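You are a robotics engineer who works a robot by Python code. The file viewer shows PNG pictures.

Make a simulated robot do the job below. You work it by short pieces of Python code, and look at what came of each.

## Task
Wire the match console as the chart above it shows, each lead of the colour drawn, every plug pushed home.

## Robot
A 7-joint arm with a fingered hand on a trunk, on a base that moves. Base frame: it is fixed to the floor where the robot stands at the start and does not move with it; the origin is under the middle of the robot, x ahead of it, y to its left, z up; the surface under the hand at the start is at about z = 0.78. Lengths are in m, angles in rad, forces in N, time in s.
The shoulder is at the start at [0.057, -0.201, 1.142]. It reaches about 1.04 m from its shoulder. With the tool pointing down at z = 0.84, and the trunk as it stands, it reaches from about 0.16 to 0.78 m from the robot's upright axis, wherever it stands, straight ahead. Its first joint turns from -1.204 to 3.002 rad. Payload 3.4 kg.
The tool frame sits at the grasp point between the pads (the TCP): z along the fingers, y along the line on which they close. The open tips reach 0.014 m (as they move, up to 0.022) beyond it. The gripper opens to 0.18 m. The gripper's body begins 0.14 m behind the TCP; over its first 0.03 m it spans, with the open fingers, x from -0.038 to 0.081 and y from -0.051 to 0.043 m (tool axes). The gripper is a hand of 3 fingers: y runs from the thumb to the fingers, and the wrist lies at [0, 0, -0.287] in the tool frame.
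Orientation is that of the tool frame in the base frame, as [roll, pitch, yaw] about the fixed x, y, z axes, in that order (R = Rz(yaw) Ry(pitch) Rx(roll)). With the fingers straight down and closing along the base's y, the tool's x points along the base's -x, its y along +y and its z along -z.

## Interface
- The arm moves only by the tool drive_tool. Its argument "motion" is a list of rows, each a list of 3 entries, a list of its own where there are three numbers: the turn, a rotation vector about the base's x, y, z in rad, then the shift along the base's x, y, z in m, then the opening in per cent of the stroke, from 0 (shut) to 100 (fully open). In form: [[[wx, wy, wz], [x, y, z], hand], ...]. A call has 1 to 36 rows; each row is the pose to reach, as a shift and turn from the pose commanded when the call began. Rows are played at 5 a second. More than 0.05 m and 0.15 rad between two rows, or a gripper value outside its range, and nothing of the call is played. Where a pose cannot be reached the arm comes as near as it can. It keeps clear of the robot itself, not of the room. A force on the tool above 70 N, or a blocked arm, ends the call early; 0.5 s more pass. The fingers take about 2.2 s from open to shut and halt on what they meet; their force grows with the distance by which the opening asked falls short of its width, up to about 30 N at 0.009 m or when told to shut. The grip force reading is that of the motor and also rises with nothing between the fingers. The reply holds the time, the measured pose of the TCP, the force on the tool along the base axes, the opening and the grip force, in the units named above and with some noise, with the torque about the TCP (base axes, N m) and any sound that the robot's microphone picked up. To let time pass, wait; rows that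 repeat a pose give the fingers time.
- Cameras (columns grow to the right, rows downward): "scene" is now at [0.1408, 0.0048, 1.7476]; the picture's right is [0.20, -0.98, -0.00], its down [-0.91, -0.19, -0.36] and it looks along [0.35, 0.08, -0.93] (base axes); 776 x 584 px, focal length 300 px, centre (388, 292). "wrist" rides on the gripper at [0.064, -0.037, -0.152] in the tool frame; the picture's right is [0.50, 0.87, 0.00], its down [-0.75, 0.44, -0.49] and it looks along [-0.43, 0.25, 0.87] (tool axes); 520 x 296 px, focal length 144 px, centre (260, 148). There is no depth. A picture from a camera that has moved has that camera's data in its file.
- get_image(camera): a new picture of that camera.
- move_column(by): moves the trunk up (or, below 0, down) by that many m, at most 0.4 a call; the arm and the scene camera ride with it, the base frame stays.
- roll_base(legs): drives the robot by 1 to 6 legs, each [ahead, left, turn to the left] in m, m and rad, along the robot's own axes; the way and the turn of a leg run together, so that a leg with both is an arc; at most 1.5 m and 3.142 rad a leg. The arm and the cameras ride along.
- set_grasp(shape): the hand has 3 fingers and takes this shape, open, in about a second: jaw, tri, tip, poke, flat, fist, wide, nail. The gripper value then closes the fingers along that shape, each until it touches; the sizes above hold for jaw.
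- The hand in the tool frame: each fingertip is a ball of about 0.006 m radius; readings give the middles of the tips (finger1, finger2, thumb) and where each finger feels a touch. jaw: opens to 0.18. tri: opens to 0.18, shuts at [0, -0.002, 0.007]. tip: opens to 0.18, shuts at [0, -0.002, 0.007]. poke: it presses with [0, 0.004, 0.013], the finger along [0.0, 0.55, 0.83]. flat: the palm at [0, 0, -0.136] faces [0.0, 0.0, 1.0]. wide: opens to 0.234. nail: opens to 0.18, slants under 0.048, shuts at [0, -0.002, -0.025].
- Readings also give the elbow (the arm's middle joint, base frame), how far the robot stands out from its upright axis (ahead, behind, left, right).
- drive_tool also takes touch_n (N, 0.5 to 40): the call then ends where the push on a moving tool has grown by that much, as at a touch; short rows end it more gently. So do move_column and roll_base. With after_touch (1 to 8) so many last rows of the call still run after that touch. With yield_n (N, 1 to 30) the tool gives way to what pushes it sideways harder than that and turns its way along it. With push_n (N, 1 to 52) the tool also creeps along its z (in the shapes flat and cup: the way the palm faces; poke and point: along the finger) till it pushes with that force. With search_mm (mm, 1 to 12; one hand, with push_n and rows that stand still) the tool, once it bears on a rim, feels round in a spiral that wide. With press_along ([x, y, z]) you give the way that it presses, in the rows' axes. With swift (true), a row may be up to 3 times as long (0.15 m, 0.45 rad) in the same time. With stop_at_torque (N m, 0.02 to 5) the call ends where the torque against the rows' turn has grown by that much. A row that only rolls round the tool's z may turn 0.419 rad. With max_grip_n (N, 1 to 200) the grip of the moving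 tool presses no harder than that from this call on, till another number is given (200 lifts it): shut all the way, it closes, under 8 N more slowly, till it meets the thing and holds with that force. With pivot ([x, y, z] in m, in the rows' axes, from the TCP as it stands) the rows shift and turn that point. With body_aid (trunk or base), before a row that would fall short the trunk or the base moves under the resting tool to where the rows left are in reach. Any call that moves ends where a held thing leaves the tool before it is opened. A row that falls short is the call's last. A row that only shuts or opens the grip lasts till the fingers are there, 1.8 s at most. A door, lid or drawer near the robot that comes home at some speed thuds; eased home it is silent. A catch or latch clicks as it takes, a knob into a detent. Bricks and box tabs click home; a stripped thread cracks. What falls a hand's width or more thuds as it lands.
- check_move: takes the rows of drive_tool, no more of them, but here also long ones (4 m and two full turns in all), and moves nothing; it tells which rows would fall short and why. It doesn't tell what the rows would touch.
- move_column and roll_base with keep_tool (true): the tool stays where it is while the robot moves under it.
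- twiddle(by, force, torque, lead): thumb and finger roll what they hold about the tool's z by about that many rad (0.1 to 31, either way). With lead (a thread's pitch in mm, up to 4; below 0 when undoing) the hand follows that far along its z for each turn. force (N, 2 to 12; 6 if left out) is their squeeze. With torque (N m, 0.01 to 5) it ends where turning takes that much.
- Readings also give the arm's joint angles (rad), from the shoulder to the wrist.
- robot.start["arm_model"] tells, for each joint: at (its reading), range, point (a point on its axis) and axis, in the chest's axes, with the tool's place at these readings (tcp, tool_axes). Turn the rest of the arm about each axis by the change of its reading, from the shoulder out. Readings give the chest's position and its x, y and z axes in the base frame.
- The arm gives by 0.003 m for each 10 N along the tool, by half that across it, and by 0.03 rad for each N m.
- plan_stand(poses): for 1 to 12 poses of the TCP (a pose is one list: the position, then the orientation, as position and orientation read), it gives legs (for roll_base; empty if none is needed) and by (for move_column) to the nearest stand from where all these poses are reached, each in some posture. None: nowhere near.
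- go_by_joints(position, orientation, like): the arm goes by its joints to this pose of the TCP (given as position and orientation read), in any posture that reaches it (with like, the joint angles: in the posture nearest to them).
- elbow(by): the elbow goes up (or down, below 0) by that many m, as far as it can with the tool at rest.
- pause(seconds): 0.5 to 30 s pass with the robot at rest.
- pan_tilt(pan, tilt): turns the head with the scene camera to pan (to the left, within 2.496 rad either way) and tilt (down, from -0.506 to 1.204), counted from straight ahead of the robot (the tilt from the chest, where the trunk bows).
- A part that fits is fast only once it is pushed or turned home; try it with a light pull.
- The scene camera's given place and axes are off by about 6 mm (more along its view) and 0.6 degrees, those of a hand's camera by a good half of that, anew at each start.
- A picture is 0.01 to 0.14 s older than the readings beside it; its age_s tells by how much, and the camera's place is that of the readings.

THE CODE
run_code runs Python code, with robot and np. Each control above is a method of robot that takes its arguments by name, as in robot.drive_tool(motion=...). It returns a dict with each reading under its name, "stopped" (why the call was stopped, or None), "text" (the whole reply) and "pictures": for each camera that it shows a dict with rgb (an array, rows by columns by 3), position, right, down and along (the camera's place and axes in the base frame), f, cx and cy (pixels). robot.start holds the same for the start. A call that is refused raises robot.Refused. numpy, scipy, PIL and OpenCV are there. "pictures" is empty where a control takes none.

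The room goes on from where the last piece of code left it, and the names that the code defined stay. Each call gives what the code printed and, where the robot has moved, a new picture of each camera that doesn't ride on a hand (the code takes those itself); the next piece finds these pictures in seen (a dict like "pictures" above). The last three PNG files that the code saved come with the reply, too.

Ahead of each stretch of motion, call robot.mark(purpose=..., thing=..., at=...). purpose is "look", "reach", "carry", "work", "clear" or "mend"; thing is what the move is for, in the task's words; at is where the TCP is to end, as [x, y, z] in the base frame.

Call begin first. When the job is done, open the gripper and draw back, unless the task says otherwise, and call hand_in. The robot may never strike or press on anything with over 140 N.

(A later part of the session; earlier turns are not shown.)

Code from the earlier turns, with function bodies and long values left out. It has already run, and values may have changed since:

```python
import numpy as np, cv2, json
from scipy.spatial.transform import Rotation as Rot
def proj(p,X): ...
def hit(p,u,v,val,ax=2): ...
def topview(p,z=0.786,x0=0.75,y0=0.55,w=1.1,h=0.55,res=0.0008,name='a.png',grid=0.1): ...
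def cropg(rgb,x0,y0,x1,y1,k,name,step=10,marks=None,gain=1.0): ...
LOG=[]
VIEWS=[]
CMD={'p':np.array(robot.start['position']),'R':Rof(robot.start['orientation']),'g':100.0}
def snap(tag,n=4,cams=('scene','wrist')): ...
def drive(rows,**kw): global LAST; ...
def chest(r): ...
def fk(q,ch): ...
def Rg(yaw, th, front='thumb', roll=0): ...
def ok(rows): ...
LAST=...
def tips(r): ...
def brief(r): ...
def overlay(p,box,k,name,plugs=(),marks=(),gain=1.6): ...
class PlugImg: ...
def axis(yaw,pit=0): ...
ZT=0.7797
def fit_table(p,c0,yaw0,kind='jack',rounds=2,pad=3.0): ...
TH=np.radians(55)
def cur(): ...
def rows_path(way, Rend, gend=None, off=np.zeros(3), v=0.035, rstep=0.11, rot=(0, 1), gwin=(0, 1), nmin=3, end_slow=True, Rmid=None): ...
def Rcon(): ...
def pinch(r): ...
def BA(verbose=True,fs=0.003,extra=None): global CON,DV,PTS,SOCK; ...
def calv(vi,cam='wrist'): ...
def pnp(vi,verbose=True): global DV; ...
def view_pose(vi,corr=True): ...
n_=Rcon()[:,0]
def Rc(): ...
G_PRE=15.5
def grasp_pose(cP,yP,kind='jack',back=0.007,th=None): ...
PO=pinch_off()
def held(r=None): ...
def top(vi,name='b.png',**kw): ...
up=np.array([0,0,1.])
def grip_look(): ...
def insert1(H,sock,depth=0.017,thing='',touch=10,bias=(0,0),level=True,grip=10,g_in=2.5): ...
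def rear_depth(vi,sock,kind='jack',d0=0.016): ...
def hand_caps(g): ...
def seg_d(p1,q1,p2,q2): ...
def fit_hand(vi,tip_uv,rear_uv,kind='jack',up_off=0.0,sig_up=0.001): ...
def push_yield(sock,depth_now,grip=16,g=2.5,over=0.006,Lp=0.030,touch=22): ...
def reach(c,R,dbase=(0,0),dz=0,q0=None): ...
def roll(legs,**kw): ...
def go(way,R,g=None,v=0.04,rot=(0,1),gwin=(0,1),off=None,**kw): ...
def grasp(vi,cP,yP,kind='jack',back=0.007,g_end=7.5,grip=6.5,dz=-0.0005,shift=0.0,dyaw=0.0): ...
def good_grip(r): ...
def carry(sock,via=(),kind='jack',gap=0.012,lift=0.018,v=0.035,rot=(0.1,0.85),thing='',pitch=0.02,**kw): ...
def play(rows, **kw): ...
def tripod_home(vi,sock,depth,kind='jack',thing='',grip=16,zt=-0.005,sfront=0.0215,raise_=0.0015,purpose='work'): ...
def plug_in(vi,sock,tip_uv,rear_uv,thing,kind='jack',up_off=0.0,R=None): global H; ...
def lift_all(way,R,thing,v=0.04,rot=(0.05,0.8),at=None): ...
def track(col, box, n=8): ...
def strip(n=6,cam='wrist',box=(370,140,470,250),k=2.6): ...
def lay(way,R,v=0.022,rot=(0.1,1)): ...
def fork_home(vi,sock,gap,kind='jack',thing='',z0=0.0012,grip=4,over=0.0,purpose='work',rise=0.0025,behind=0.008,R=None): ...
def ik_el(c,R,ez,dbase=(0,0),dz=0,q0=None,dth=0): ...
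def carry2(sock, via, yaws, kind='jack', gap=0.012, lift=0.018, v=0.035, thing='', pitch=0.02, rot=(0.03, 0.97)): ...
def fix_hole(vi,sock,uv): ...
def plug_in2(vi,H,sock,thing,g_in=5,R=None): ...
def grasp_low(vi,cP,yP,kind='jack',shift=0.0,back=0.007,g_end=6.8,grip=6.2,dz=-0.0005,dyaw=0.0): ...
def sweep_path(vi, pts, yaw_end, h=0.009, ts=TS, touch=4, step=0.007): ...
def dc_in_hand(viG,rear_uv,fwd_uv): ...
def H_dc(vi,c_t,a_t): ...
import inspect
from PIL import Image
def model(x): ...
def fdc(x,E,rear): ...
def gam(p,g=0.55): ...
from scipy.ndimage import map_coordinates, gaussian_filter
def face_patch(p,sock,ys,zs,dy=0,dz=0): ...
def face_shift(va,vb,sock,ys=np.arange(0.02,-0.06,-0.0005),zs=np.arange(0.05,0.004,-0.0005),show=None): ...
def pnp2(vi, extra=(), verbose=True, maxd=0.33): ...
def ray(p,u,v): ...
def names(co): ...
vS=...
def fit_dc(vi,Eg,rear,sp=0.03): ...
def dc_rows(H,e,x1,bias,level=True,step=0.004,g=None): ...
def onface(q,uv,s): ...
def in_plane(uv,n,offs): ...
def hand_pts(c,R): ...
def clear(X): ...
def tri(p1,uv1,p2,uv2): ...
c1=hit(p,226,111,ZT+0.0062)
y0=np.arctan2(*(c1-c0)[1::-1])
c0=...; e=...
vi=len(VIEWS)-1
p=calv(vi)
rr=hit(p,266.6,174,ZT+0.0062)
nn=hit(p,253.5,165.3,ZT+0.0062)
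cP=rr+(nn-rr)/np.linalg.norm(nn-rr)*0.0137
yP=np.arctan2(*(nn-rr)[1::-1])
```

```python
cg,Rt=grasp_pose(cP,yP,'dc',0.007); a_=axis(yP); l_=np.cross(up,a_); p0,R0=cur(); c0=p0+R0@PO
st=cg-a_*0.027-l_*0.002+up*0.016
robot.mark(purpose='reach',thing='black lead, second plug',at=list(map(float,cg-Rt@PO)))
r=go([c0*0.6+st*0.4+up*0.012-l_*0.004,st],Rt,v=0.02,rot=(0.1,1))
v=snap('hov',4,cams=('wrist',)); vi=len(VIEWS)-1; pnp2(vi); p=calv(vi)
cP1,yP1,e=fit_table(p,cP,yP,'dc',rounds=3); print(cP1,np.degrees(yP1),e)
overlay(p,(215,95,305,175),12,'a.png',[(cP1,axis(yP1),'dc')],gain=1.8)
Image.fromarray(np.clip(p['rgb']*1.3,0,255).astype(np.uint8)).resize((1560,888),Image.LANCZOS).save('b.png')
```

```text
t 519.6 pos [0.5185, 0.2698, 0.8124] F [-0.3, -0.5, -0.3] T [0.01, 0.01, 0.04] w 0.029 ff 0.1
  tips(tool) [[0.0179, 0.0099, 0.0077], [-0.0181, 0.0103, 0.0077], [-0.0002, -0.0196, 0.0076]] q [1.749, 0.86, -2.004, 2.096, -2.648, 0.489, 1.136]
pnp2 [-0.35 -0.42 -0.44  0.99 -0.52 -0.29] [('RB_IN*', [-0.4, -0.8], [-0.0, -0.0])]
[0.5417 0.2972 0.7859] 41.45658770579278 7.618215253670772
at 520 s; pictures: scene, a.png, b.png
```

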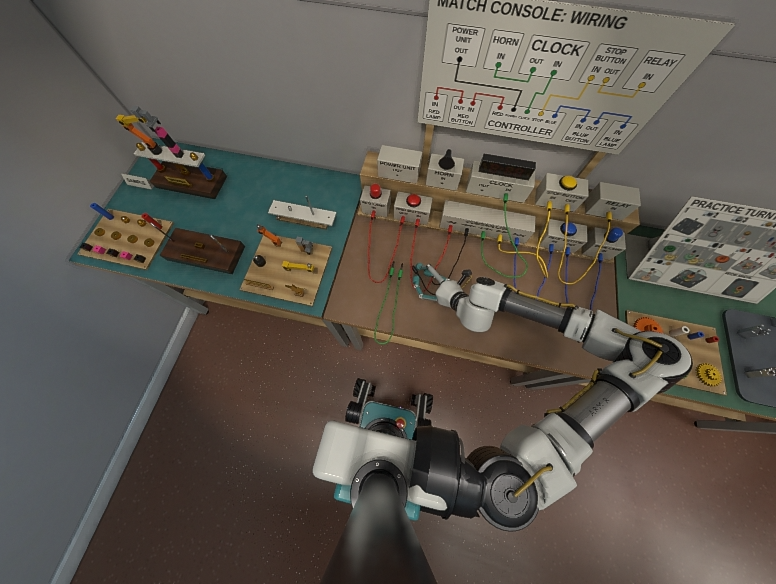

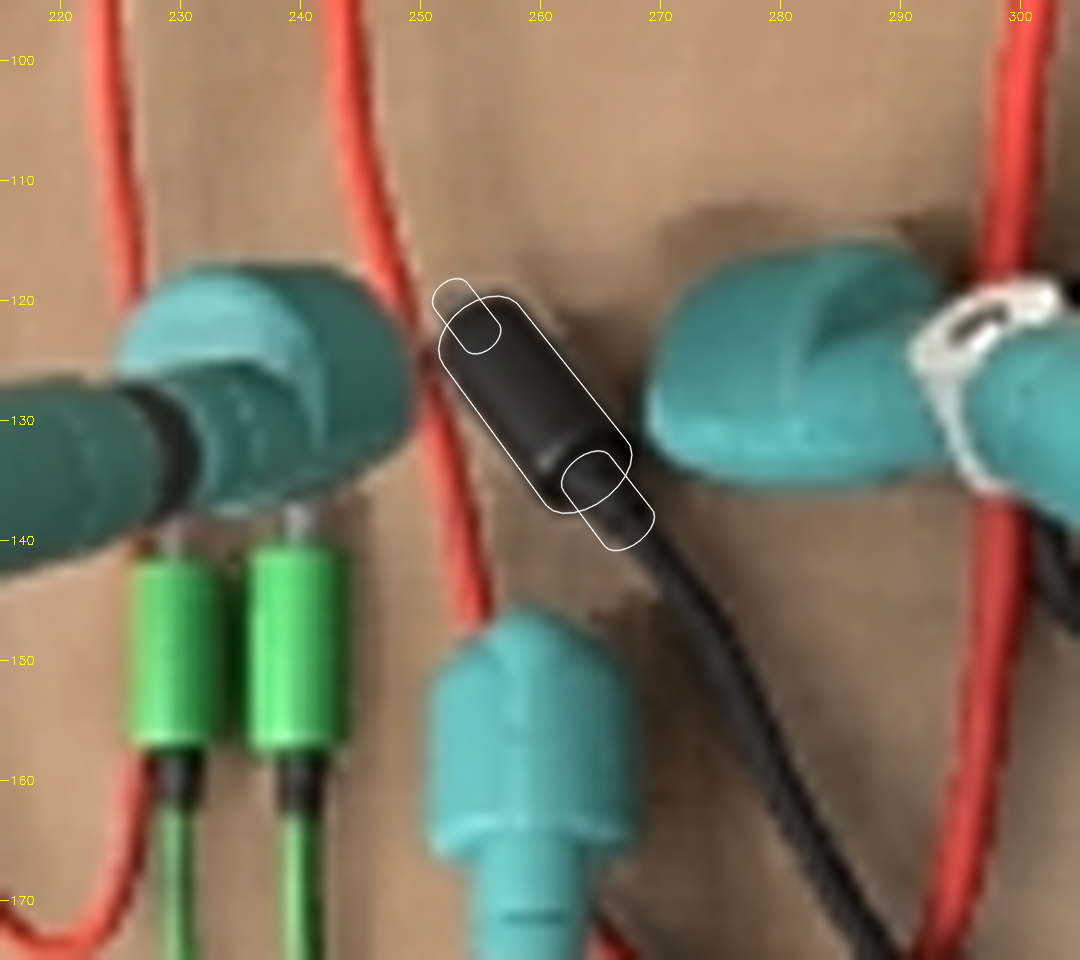

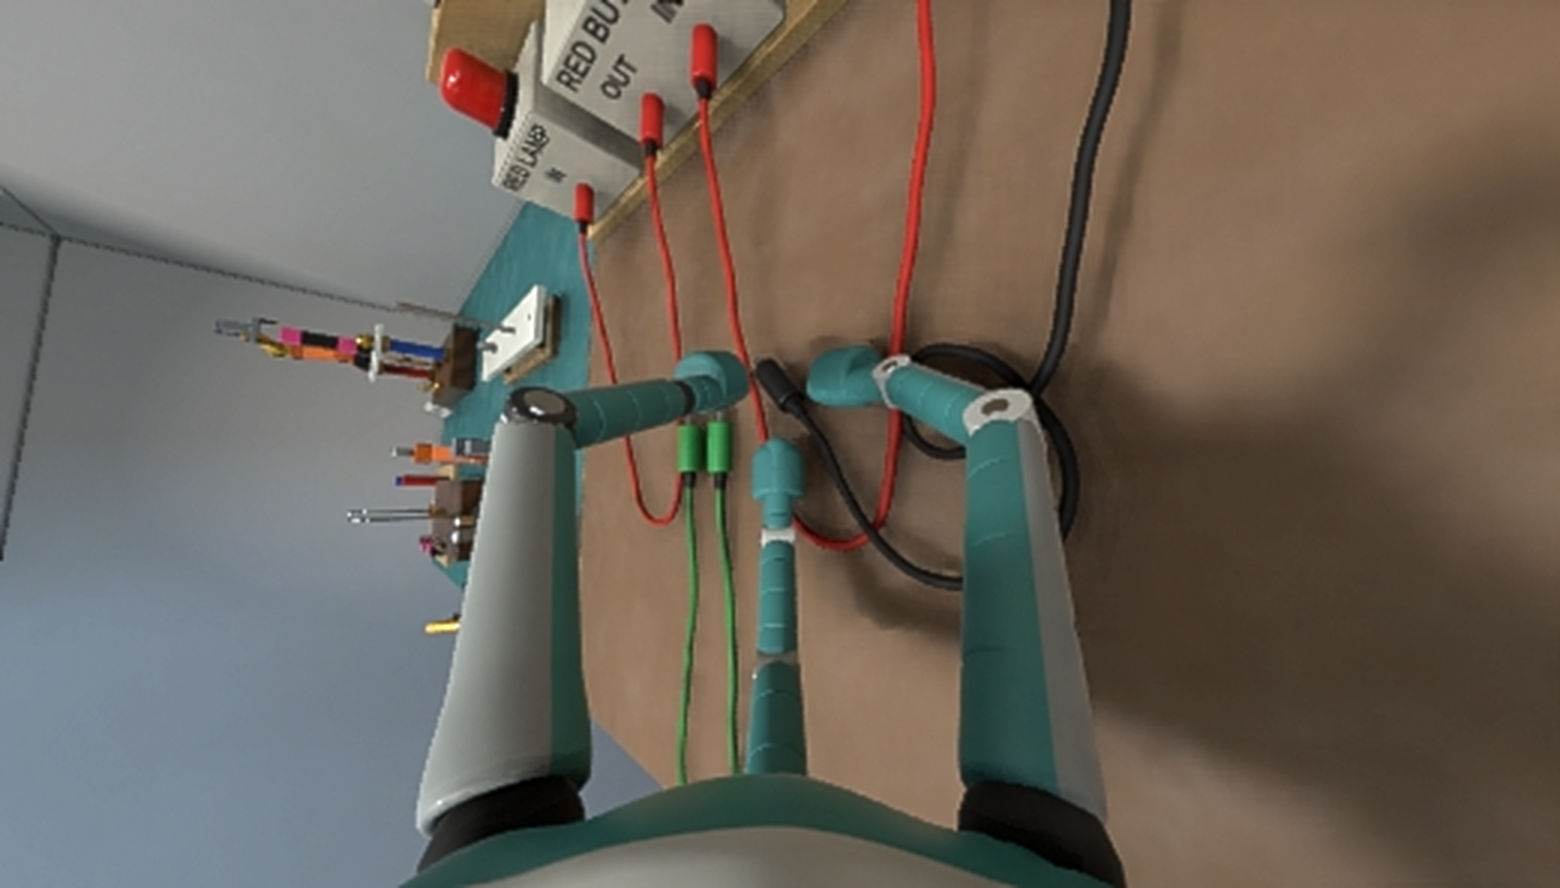

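```python
cP=0.65*cP1+0.35*cP; yP=0.65*yP1+0.35*yP
cg,_=grasp_pose(cP,yP,'dc',0.0065); Rt=Rg(yP+0.02,TH); cg=cg+up*-0.0011; a_=axis(yP); l_=np.cross(up,a_); pt,Rv=view_pose(vi)
w=Rot.from_matrix(Rt@Rv.T).as_rotvec(); d=(cg-Rt@PO)-pt; al=d@a_; print(np.round(d*1000,1),al)
def rw(s,h,lat,g): return [w*min(1,0.4+s),d-a_*al*(1-s)+up*h-l_*lat,g]
rows=[rw(0.12,0.010,0.003,15),rw(0.35,0.0045,0.0035,14.5),rw(0.65,0.0028,0.004,14.5),rw(0.92,0.002,0.004,14.5),rw(1,0.0008,0.003,12.5),rw(1,0,0.002,10),rw(1,0,0.002,5.8),rw(1,0,0.002,5.8)]
if ok(rows):
    r=drive(rows,max_grip_n=6); brief(r); print(good_grip(r),np.round((tips(r)[:,2]-ZT)*1000,1))
    v=snap('kgrip',3,cams=('wrist',)); viG=len(VIEWS)-1; p=calv(viG)
    ims=[]
    for i in (118,viG):
        cropg(gam(calv(i)),238,110,282,154,16,'a.png',gain=1.0,step=5); ims.append(np.array(Image.open('a.png')).copy())
    Image.fromarray(np.hstack(ims)).save('a.png')
    Image.fromarray(np.clip(p['rgb']*1.3,0,255).astype(np.uint8)).resize((1560,888),Image.LANCZOS).save('b.png')
```

```text
[ 17.6  21.8 -16.8] 0.02764370541410918
t 522.9 pos [0.5369, 0.2905, 0.7958] F [-0.6, 0.2, 0.9] T [0.01, -0.02, 0.05] w 0.0098 ff 2.1
  tips(tool) [[0.0115, 0.006, 0.0079], [-0.0111, 0.0041, 0.0068], [-0.0001, -0.008, 0.0051]] q [1.623, 0.808, -1.895, 2.004, -2.623, 0.503, 1.061]
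  > mean force: [-0.26, -0.02, 0.54]
  > touch: [[0.0075, 0.0047, 0.0073], [-0.0069, 0.0043, 0.0073], [-0.0008, -0.004, 0.009]]
  span 0.0226 contact below tip centre -0.0005
False [ 6.6  8.9 19.8]
at 523 s; pictures: scene, a.png, b.png
```

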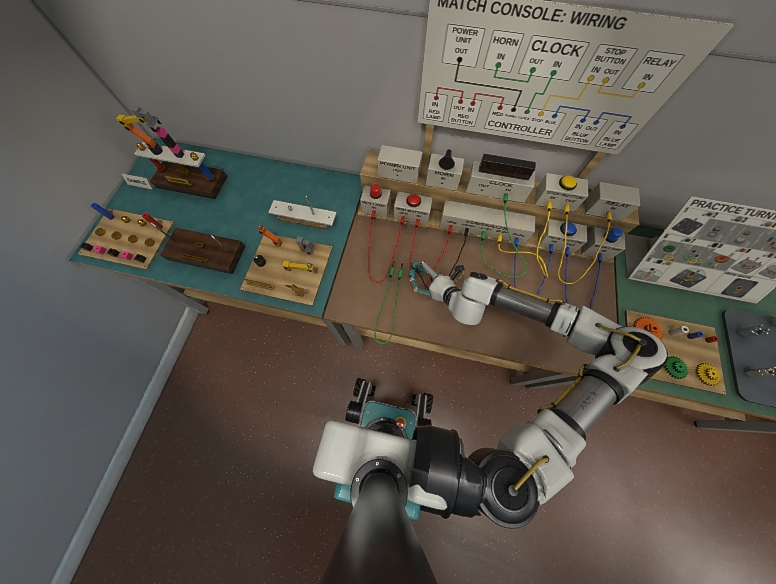

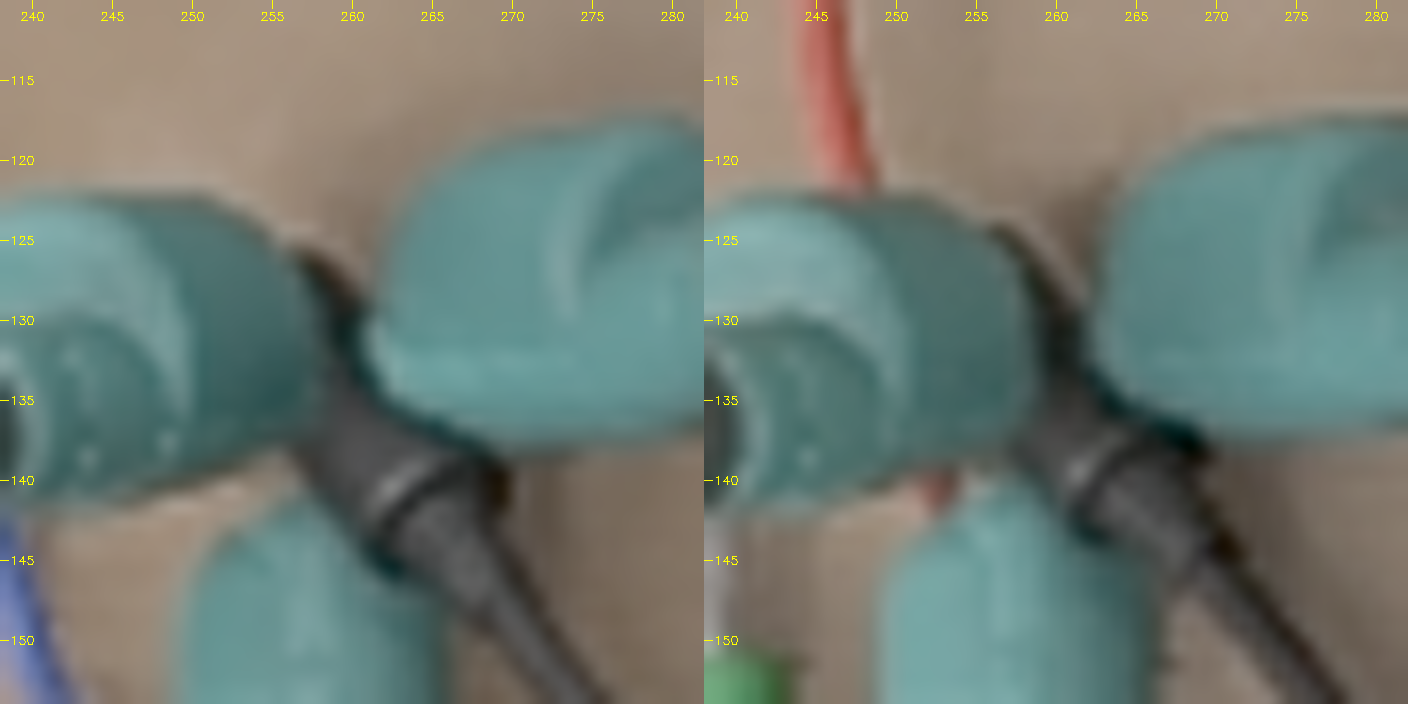

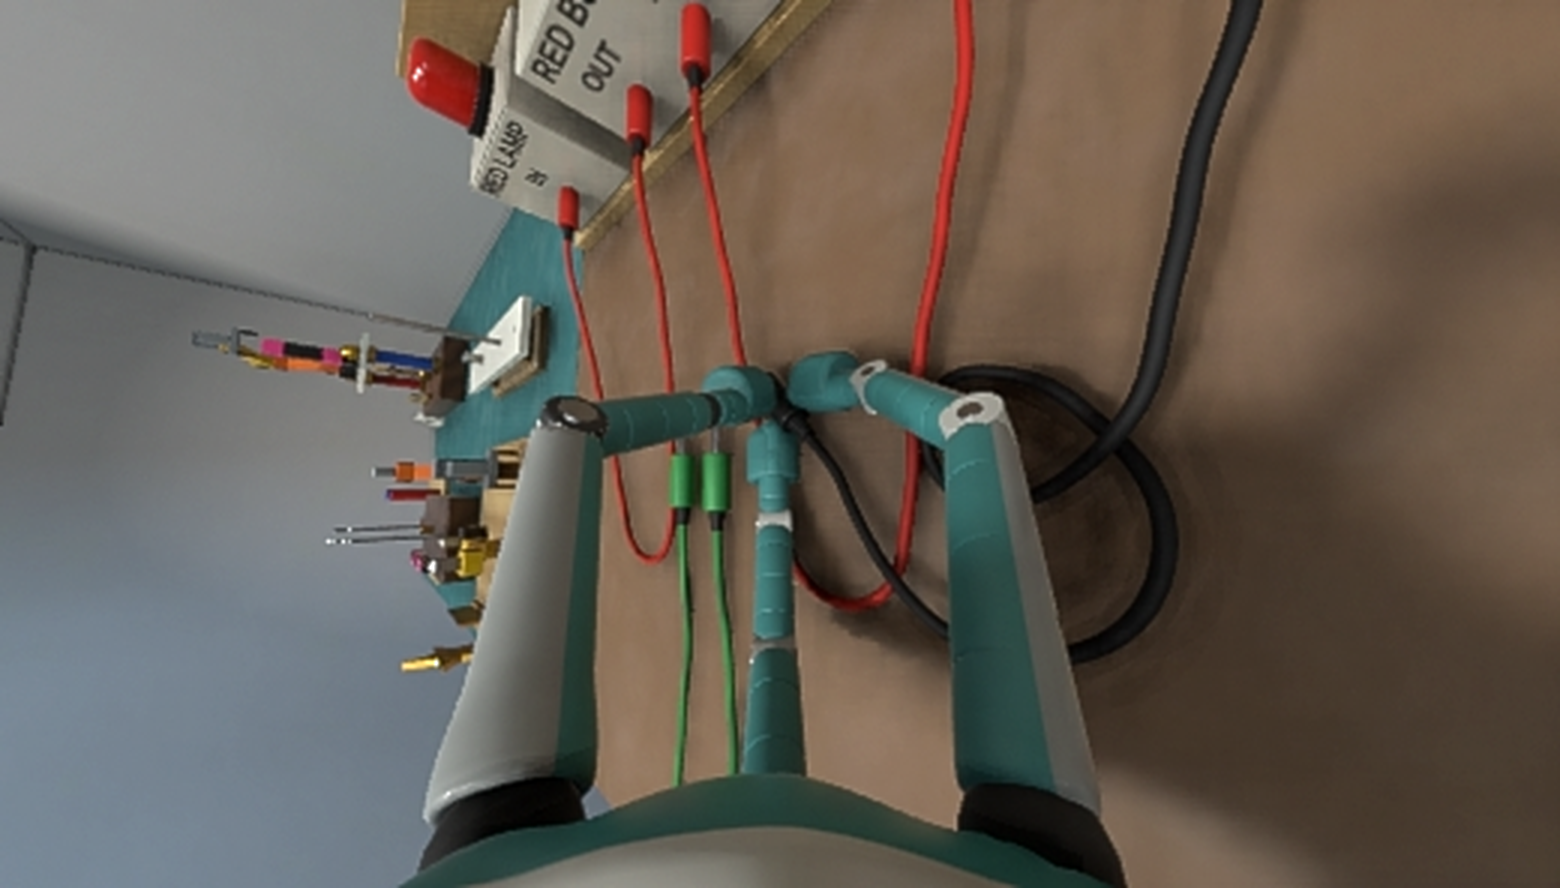

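```python
r=drive([[[0,0,0],[0,0,0],4.6],[[0,0,0],[0,0,0],4.6]],max_grip_n=5.5); brief(r)
if good_grip(r):
    Rt=Rg(CON[0]-0.04,TH+0.02); goal=SOCK['PWR']-n_*(0.0235+0.009+0.0155)+[0,-0.001,0.001]; off=pinch(LAST); p0,R0=cur(); c0=p0+R0@off
    rows=rows_path([c0+[0.002,-0.006,0.016],[0.565,0.32,0.865],[0.64,0.405,0.935],[0.705,0.42,0.953],goal-n_*0.012+[0,0,0.004],goal],Rt,off=off,v=0.032,rot=(0.3,0.9)); print(len(rows))
    if ok(rows):
        robot.mark(purpose='carry',thing='black lead to POWER UNIT OUT',at=list(map(float,goal-Rt@off)))
        r=play(rows)
        v=snap('stand',3,cams=('wrist',)); vi=len(VIEWS)-1; DV[(vi,'wrist')]=DV[(vS,'wrist')].copy(); p=calv(vi)
        cropg(gam(p),242,114,278,150,25,'a.png',gain=1.0,step=5,marks=[proj(p,SOCK['PWR'])])
        Image.fromarray(np.clip(p['rgb']*1.3,0,255).astype(np.uint8)).resize((1040,592)).save('b.png',compress_level=1)
```

```text
t 523.8 pos [0.5368, 0.2906, 0.7956] F [-0.2, -0.7, 1.4] T [0.01, 0.01, 0.01] w 0.0094 ff 3.8
  tips(tool) [[0.0123, 0.0041, 0.0068], [-0.011, 0.0037, 0.0079], [-0.0001, -0.008, 0.0051]] q [1.623, 0.808, -1.895, 2.004, -2.623, 0.503, 1.061]
  > mean force: [-0.14, -0.02, 1.44]
  > touch: [[0.0071, 0.0038, 0.0074], [-0.008, 0.0033, 0.0083], [0.0001, -0.0035, 0.0092]]
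  span 0.0233 contact below tip centre 0.0000
16
t 527.6 pos [0.7541, 0.4165, 0.9513] F [-0.3, -0.4, -0.1] T [0.05, -0.01, 0.02] w 0.0075 ff 2.1
  tips(tool) [[0.0115, 0.0055, 0.0081], [-0.0111, 0.0051, 0.0073], [-0.0006, -0.0072, 0.007]] q [1.768, -0.002, -1.674, 1.141, -2.405, 1.223, 1.389]
  > touch: [[0.0076, 0.0044, 0.0074], [-0.0071, 0.0045, 0.0077], [-0.0003, -0.0037, 0.0095]]
at 528 s; pictures: scene, a.png, b.png
```

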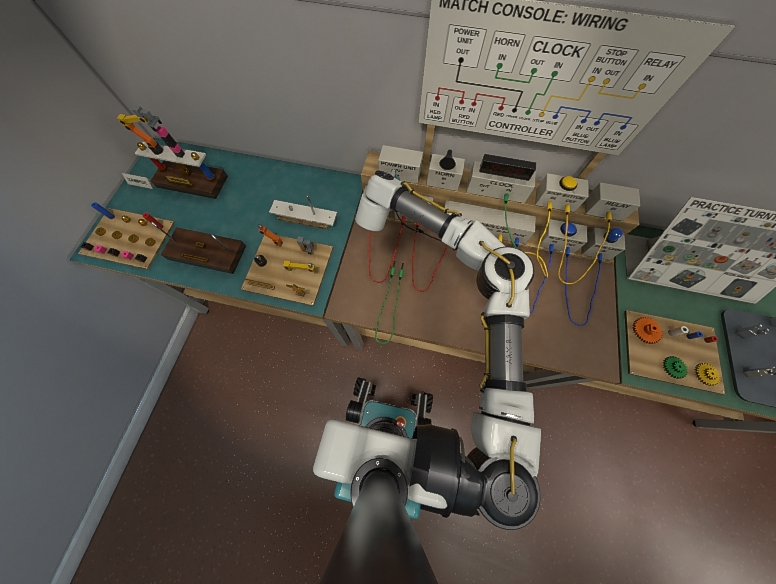

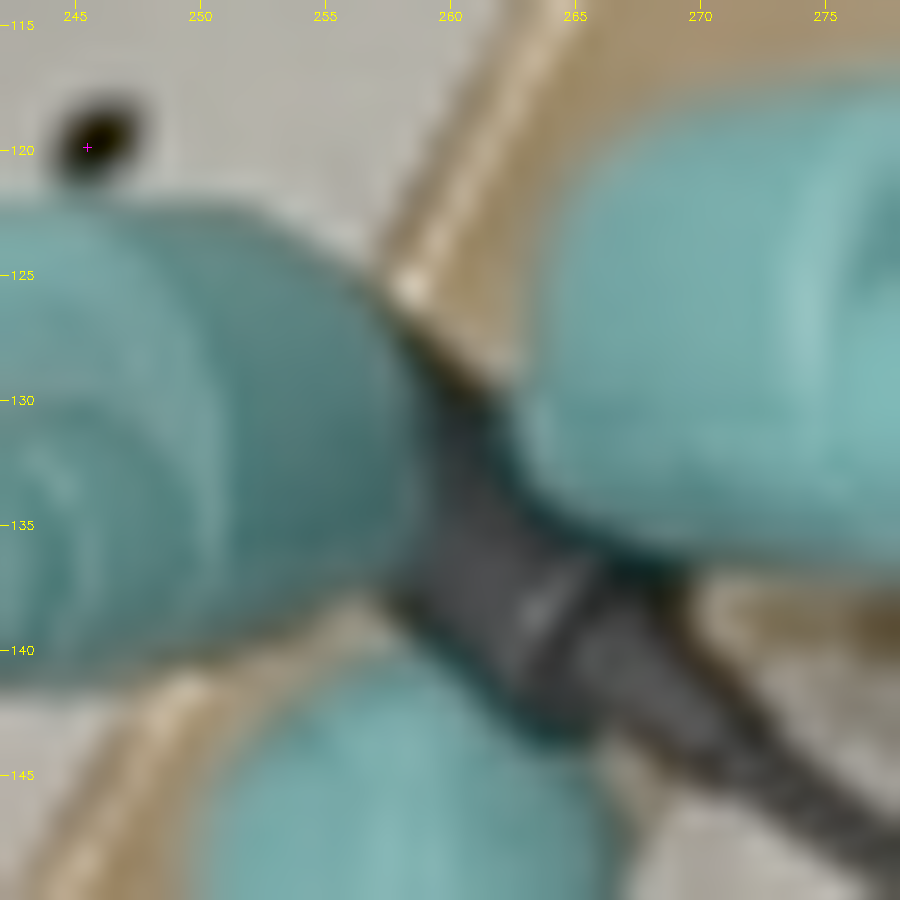

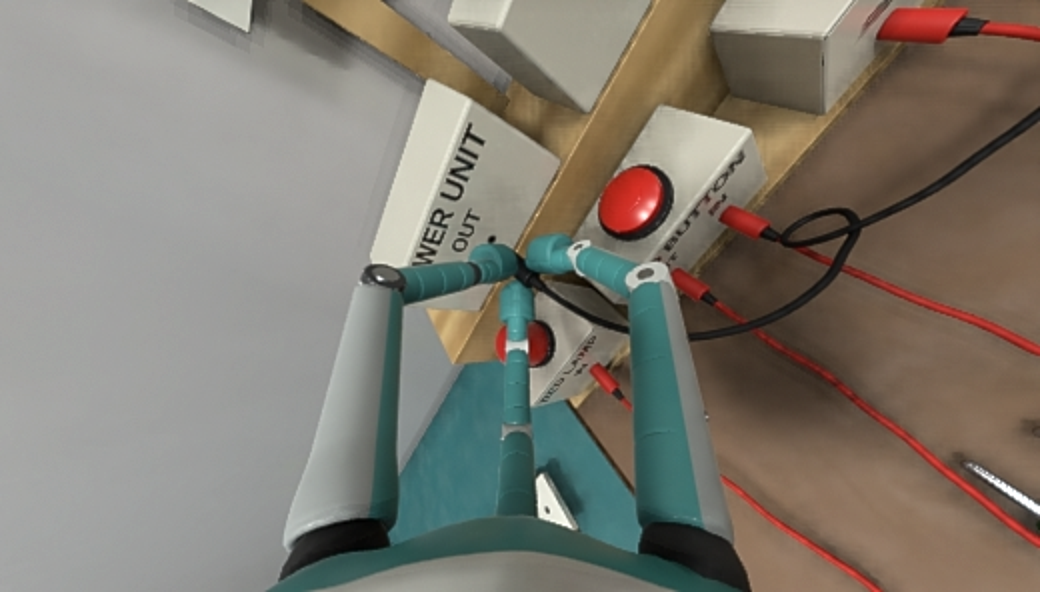

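```python
vS2=vi; fix_hole(vS2,'PWR',(246.04,119.6))
c_t2,a_t2=fit_dc(vS2,[(258.0,126.8),(261.0,129.4),(257.0,138.2),(262.0,142.2)],(267.1,140.6))
NR=np.array([0.64,-0.77]); TA=np.array([0.77,0.64])
def prof(img,c,half=3.0):
    s=np.arange(-half,half+.01,0.1); g=img.mean(-1)
    return s,np.mean([map_coordinates(g,[c[1]+NR[1]*s+TA[1]*k-0.5,c[0]+NR[0]*s+TA[0]*k-0.5],order=3,prefilter=False) for k in(-1,-0.5,0,0.5,1)],0)
def edges(img):
    s,g=prof(img,(259.6,128.2),2.2); dg=np.clip(np.gradient(g),0,None)**2; a=(s*dg).sum()/dg.sum()
    s,g=prof(img,(272.5,144.8),3.6); lo=g.min(); j=g.argmin(); L=lo+0.5*(g[:j+1].max()-lo); Rr=lo+0.5*(g[j:].max()-lo)
    sl=s[:j+1][g[:j+1]>L][-1] if (g[:j+1]>L).any() else s[0]; sr=s[j:][g[j:]>Rr][0] if (g[j:]>Rr).any() else s[-1]
    return np.array([a,(sl+sr)/2])
E0=edges(VIEWS[vS2]['wrist']['f32']); lt=np.array([-1.,0,0])
def updated(vj):
    de=edges(VIEWS[vj]['wrist']['f32'])-E0; a,c=-de*0.00147   # m to the left at +15 mm and -17 mm from the pinch
    rot=(a-c)/0.032; mid=a-rot*0.005; an=a_t2+lt*rot; an/=np.linalg.norm(an); print('edge change px',np.round(de,2),'yaw change %.1f'%np.degrees(rot),'tip left %.1f mm'%((mid+rot*0.023)*1e3))
    return c_t2+lt*mid,an,mid+rot*0.023
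H=H_dc(vS2,c_t2,a_t2); e=Rc().T@(H['tip']-SOCK['PWR']); print('tip - socket',np.round(e*1000,1),'axis',np.round(Rc().T@H['a'],3))
BI=(0.0001,0.0004); Hh=dict(H); Hh['a']=(H['a']+n_)/np.linalg.norm(H['a']+n_)
rows,_=dc_rows(Hh,e,-0.0045,BI,step=0.004)
robot.mark(purpose='work',thing='black lead to POWER UNIT OUT',at=list(map(float,cur()[0]+rows[-1][1]+n_*0.0135)))
r=drive(rows); brief(r)
if held(r):
    v=snap('near',2,cams=('wrist',)); vi=len(VIEWS)-1; DV[(vi,'wrist')]=DV[(vS2,'wrist')].copy()
    c3,a3,ch=updated(vi); d=face_shift(vS2,vi,'PWR',ys=np.arange(0.0,-0.055,-0.0007),zs=np.arange(0.046,0.016,-0.0007)); H=H_dc(vi,c3,a3); e=Rc().T@(H['tip']-SOCK['PWR'])-[0,d[0],d[1]]
    print('shift',np.round(d*1000,2),'tip rel hole',np.round(e*1000,2),'axis',np.round(Rc().T@H['a'],3))
    if abs(ch)<0.004 and np.abs(d).max()<0.0025:
        _,row=dc_rows(H,e,0,BI,level=False); xs=[-0.0032,-0.0018,-0.0004,0.001,0.0025,0.004,0.0055]
        rows=[row(x,min(1,(i+1)/1.5)) for i,x in enumerate(xs)]
        r=drive(rows,touch_n=2.5); brief(r)
        v=snap('in',2,cams=('wrist',)); vi=len(VIEWS)-1; DV[(vi,'wrist')]=DV[(vS2,'wrist')].copy()
        c4,a4,ch=updated(vi); H4=H_dc(vi,c4,a4); print('tip now',np.round((Rc().T@(H4['tip']-SOCK['PWR'])-[0,d[0],d[1]])*1000,2))
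ims=[]
for i in range(vS2,vi+1):
    cropg(gam(calv(i)),246,118,280,152,15,'a.png',gain=1.0,step=5); ims.append(np.array(Image.open('a.png')).copy())
Image.fromarray(np.hstack(ims)).save('a.png',compress_level=1)
```

```text
hole off by [ 0.54 -0.31] px
147 along,left,up [ 6.  -0.8 -0.9] yaw,pitch [8.6 0.1] res [ 0.4 -0.4  0.3 -1.   0.2 -0.3 -1.2 -0.5  0. ] tip(f,l,u) [32.4  3.2 -8.8]
tip - socket [-18.1   1.9  -0.2] axis [0.994 0.108 0.013]
t 529.6 pos [0.7696, 0.4151, 0.9498] F [0.2, -0.3, -0.6] T [0.01, -0.03, -0.01] w 0.0083 ff 1.2
  tips(tool) [[0.0131, 0.005, 0.0081], [-0.011, 0.006, 0.0075], [-0.0009, -0.0077, 0.0069]] q [1.756, -0.054, -1.663, 1.031, -2.405, 1.232, 1.379]
  > touch: [[0.008, 0.0063, 0.0074], [-0.0057, 0.0045, 0.0081], -]
edge change px [-0.21  0.9 ] yaw change 2.9 tip left 1.2 mm
shift [ 0.85 -0.34] tip rel hole [-3.95  1.76 -0.78] axis [0.995 0.103 0.008]
t 531.3 pos [0.7729, 0.4131, 0.952] F [-1.0, -1.3, -0.9] T [0.01, -0.01, 0.02] w 0.009 ff 1.2
  tips(tool) [[0.012, 0.0047, 0.0082], [-0.011, 0.006, 0.0075], [-0.0005, -0.009, 0.0068]] q [1.756, -0.052, -1.662, 1.023, -2.403, 1.225, 1.37]
  > touch: [[0.0078, 0.006, 0.007], [-0.0064, 0.0052, 0.0086], -]
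  > stopped in row 6: the force on the tool changed by as much as was asked; the commanded pose now lies on the row's line, as far along as the tool got
edge change px [-0.61  1.  ] yaw change 4.2 tip left 2.2 mm
tip now [-2.07  0.1  -0.15]
at 531 s; pictures: scene, a.png
```

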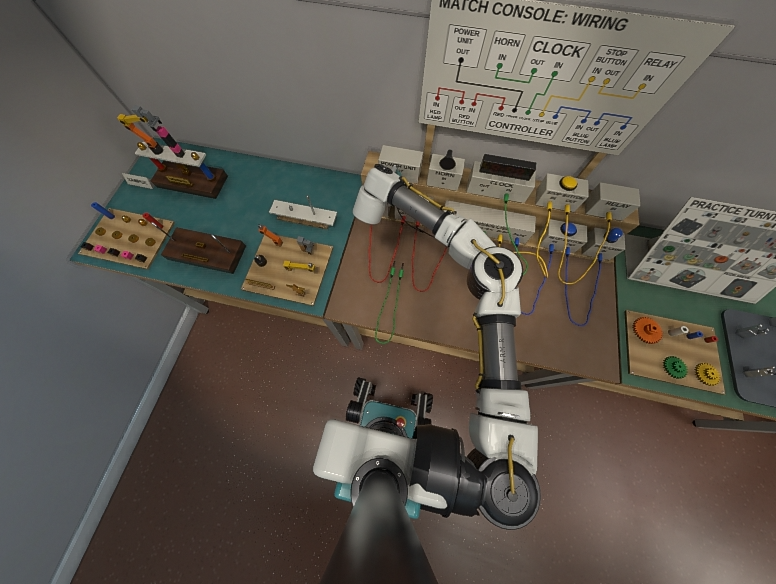

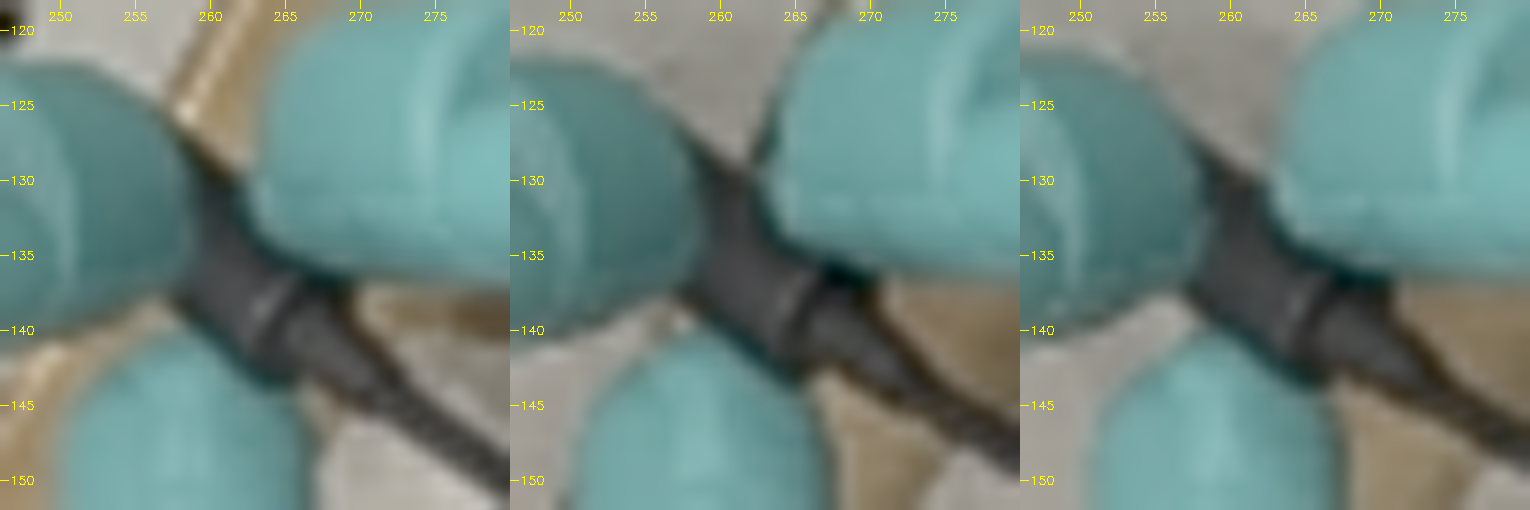

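```python
vC=vi
cropg(gam(calv(vC)),246,118,282,150,28,'a.png',gain=1.0,step=5)
cC,aC=fit_dc(vC,[(258.2,127.8),(261.3,129.9),(257.2,137.9),(262.5,142.0)],(268.5,140.6))
q=dict(calv(vC)); q['rgb']=gam(q); HC=H_dc(vC,cC,aC); overlay(q,(246,118,282,150),28,'b.png',[(HC['c'],HC['a'],'dc')],gain=1.0)
d=face_shift(vS2,vC,'PWR'); e=Rc().T@(HC['tip']-SOCK['PWR'])-[0,d[0],d[1]]; los=Rc().T@(HC['tip']-q['position']); los/=los[0]
print('shift',np.round(d*1e3,2),'tip',np.round(e*1e3,2),'los',np.round(los,2),'on face',np.round((e-los*e[0])*1e3,2))
for i in (vS2,vS2+1,vC):
    d0=DV[(i,'wrist')].copy(); pt0,_=view_pose(i); ptu,_=view_pose(i,False); pnp2(i); pt1,_=view_pose(i); DV[(i,'wrist')]=d0
    print(i,'pose now',np.round(pt0,4),'pnp2',np.round(pt1,4),'raw',np.round(ptu,4),'reading',VIEWS[i]['r']['position'])
```

```text
149 along,left,up [ 5.4 -0.7 -0.9] yaw,pitch [12.5 -0.2] res [-0.3 -0.5 -1.1 -0.4  0.2 -0.3 -1.  -0.5 -0.1] tip(f,l,u) [ 30.9   4.7 -10. ]
shift [ 0.32 -1.28] tip [-3.23  0.09 -0.44] los [ 1.    0.39 -0.89] on face [ 0.    1.34 -3.32]
pnp2 [-0.21  0.43 -0.89  0.95  0.84  1.07] [('RB_IN*', [0.7, 0.0], [0.1, -0.1]), ('RL*', [0.2, 0.2], [0.1, -0.0]), ('RB_OUT*', [-0.0, 0.3], [-0.4, 0.1]), ('C_RED*', [1.7, -0.6], [0.1, 0.0])]
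147 pose now [0.7562 0.4161 0.9499] pnp2 [0.7556 0.416  0.9515] raw [0.7563 0.4161 0.9509] reading [0.7541, 0.4165, 0.9513]
pnp2 [ 1.14 -0.49 -0.07  0.6   1.22 -0.13] [('RB_IN*', [1.1, -0.3], [-0.0, 0.2]), ('RB_OUT*', [1.2, -0.8], [0.2, -0.3])]
148 pose now [0.7704 0.4171 0.9491] pnp2 [0.7701 0.416  0.9492] raw [0.7705 0.4171 0.9501] reading [0.7696, 0.4151, 0.9498]
pnp2 [ 0.06 -0.75  0.01  1.23  0.19 -0.37] [('RB_IN*', [-0.1, -0.7], [-0.2, 0.1]), ('RB_OUT*', [0.2, -0.9], [0.1, -0.2]), ('C_RED*', [0.4, -1.1], [0.0, 0.0])]
149 pose now [0.7722 0.4145 0.9497] pnp2 [0.7729 0.4136 0.9507] raw [0.7724 0.4145 0.9507] reading [0.7729, 0.4131, 0.952]
at 531 s; pictures: a.png, b.png
```

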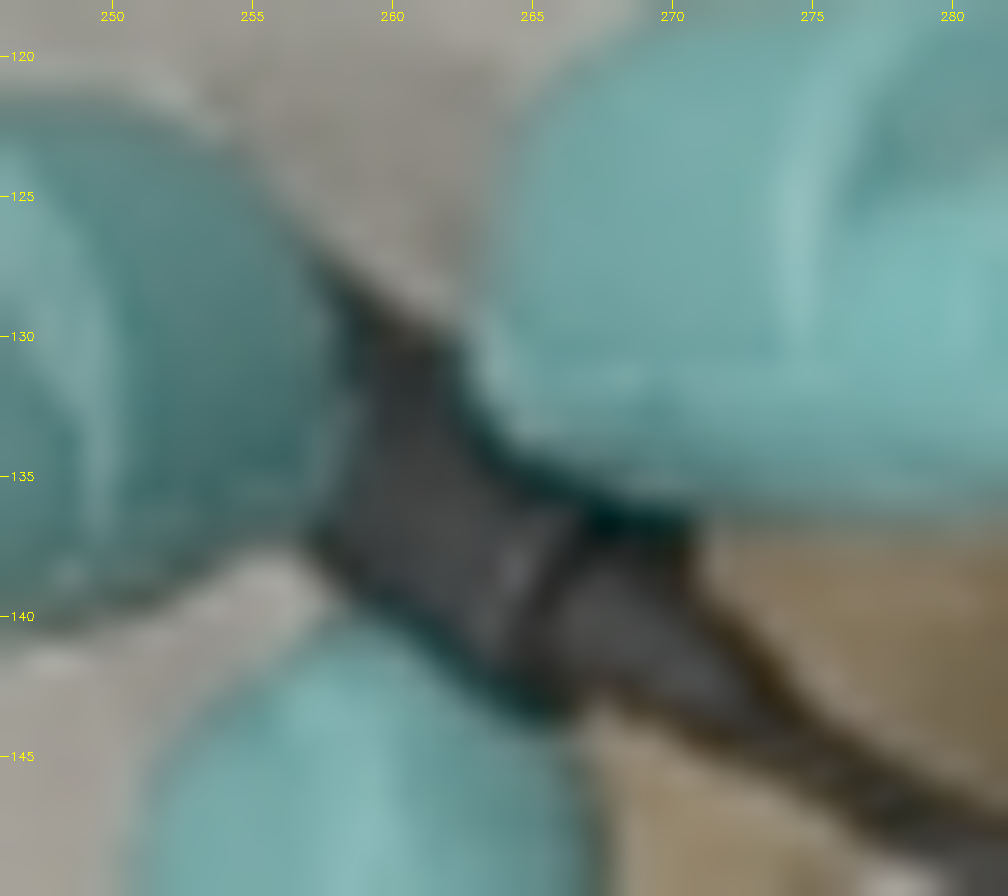

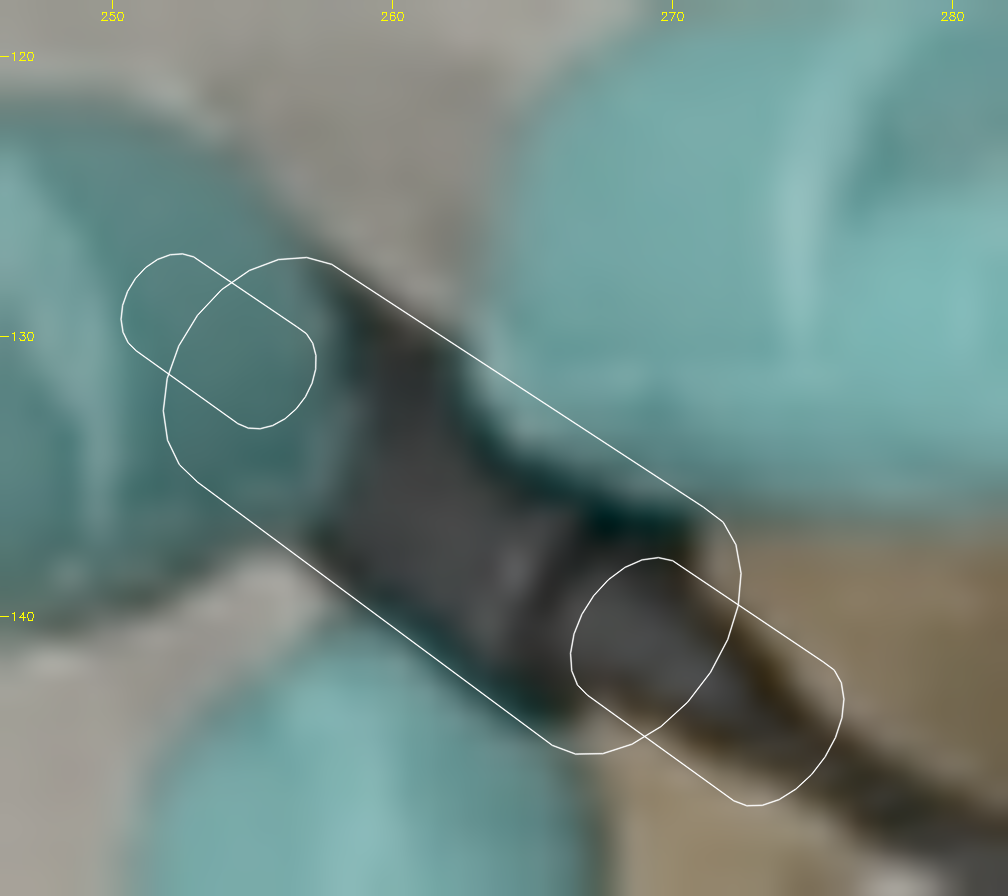

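```python
def peck(dy,dz,depth=0.0042,touch=2.2):
    global E0,vi
    E0=edges(VIEWS[-1]['wrist']['f32']); g=CMD['g']; R_=Rc()
    r=drive([[[0,0,0],R_@[-0.002,0,0],g],[[0,0,0],R_@[-0.003,dy,dz],g]]); brief(r)
    if not held(r): return r
    v=snap('near',2,cams=('wrist',)); vi=len(VIEWS)-1; _,_,ch=updated(vi); ch=float(np.clip(ch,-0.002,0.002))
    xs=np.linspace(0.001,0.003+depth,6); r=drive([[[0,0,0],R_@[x,-ch,0],g] for x in xs],touch_n=touch); brief(r)
    v=snap('in',2,cams=('wrist',)); vi=len(VIEWS)-1; updated(vi); return r
v0=len(VIEWS)-1; pC=np.array(VIEWS[v0]['r']['position'])
robot.mark(purpose='mend',thing='black lead to POWER UNIT OUT',at=list(map(float,pC+n_*0.009)))
r=peck(-0.0009,0.002); print('moved',np.round(Rc().T@(np.array(r['position'])-pC)*1e3,1))
ims=[]
for i in range(v0,vi+1):
    cropg(gam(calv(i)),246,118,280,152,15,'a.png',gain=1.0,step=5); ims.append(np.array(Image.open('a.png')).copy())
Image.fromarray(np.hstack(ims)).save('a.png',compress_level=1)
```

```text
t 532.3 pos [0.7696, 0.4101, 0.9529] F [-0.6, -0.5, -0.4] T [0.05, -0.01, 0.02] w 0.0083 ff 0.1
  tips(tool) [[0.0105, 0.0063, 0.0089], [-0.0118, 0.0059, 0.0082], [-0.0004, -0.0109, 0.0066]] q [1.761, -0.042, -1.662, 1.044, -2.402, 1.234, 1.377]
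  > touch: [[0.0067, 0.0063, 0.0082], [-0.0073, 0.0054, 0.0087], -]
edge change px [-0.14 -1.  ] yaw change -2.3 tip left -0.5 mm
t 534.1 pos [0.771, 0.413, 0.9533] F [-2.2, -1.0, -1.0] T [0.01, 0.04, -0.01] w 0.0089 ff 0.1
  tips(tool) [[0.0112, 0.0068, 0.0076], [-0.0109, 0.0064, 0.0071], [0.0001, -0.01, 0.0081]] q [1.758, -0.051, -1.66, 1.026, -2.403, 1.227, 1.368]
  > touch: [[0.0071, 0.0071, 0.0082], [-0.0076, 0.0062, 0.0077], -]
  > stopped in row 5: the force on the tool changed by as much as was asked; the commanded pose now lies on the row's line, as far along as the tool got
edge change px [ 0.4  -0.85] yaw change -3.3 tip left -1.6 mm
moved [-1.9 -0.1  1.3]
at 534 s; pictures: scene, a.png
```

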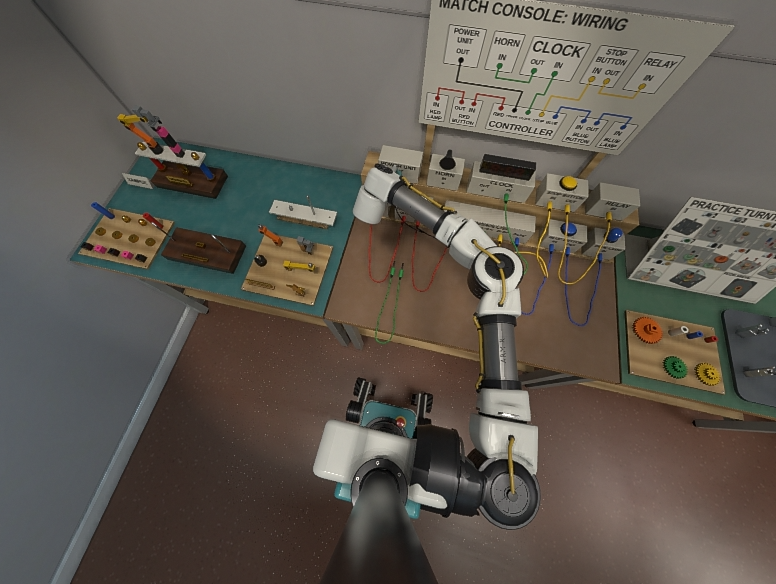

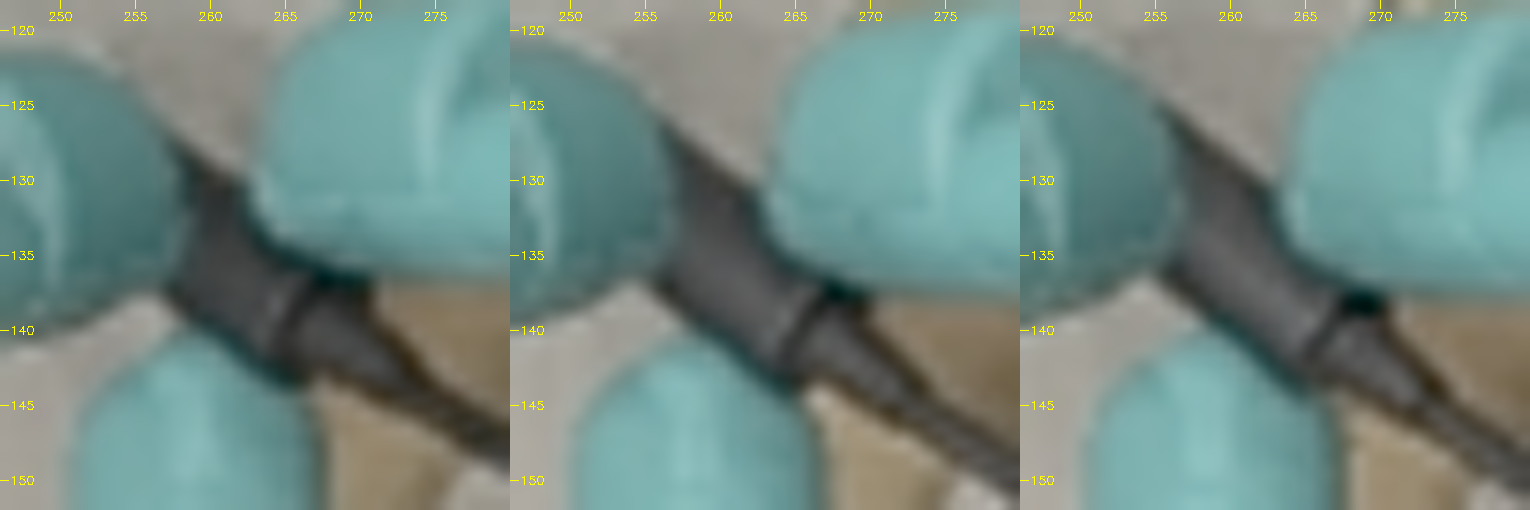

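```python
vC2=vi
ims=[]
for i in (vS2,vC2):
    cropg(gam(calv(i),0.5),248,120,278,150,25,'a.png',gain=1.0,step=5); ims.append(np.array(Image.open('a.png')).copy())
Image.fromarray(np.hstack(ims)).save('a.png')
for rows,kw,rr in LOG[-6:]:
    q_=np.array(rr['joint angles']); print(rr['t'],rr['position'],np.round(fk(q_,chest(rr))[0],4),rr['force'],rr['gripper_width'],rr['finger_force'])
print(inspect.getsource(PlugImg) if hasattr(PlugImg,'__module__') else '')
```

```text
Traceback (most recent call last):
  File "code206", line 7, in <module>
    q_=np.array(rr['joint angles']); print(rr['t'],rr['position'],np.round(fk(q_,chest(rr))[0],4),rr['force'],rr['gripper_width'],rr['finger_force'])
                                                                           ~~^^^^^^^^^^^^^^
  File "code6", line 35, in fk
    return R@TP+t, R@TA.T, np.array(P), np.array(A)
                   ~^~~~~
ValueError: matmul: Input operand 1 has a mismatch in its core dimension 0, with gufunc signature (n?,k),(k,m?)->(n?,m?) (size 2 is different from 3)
at 534 s; pictures: a.png
```

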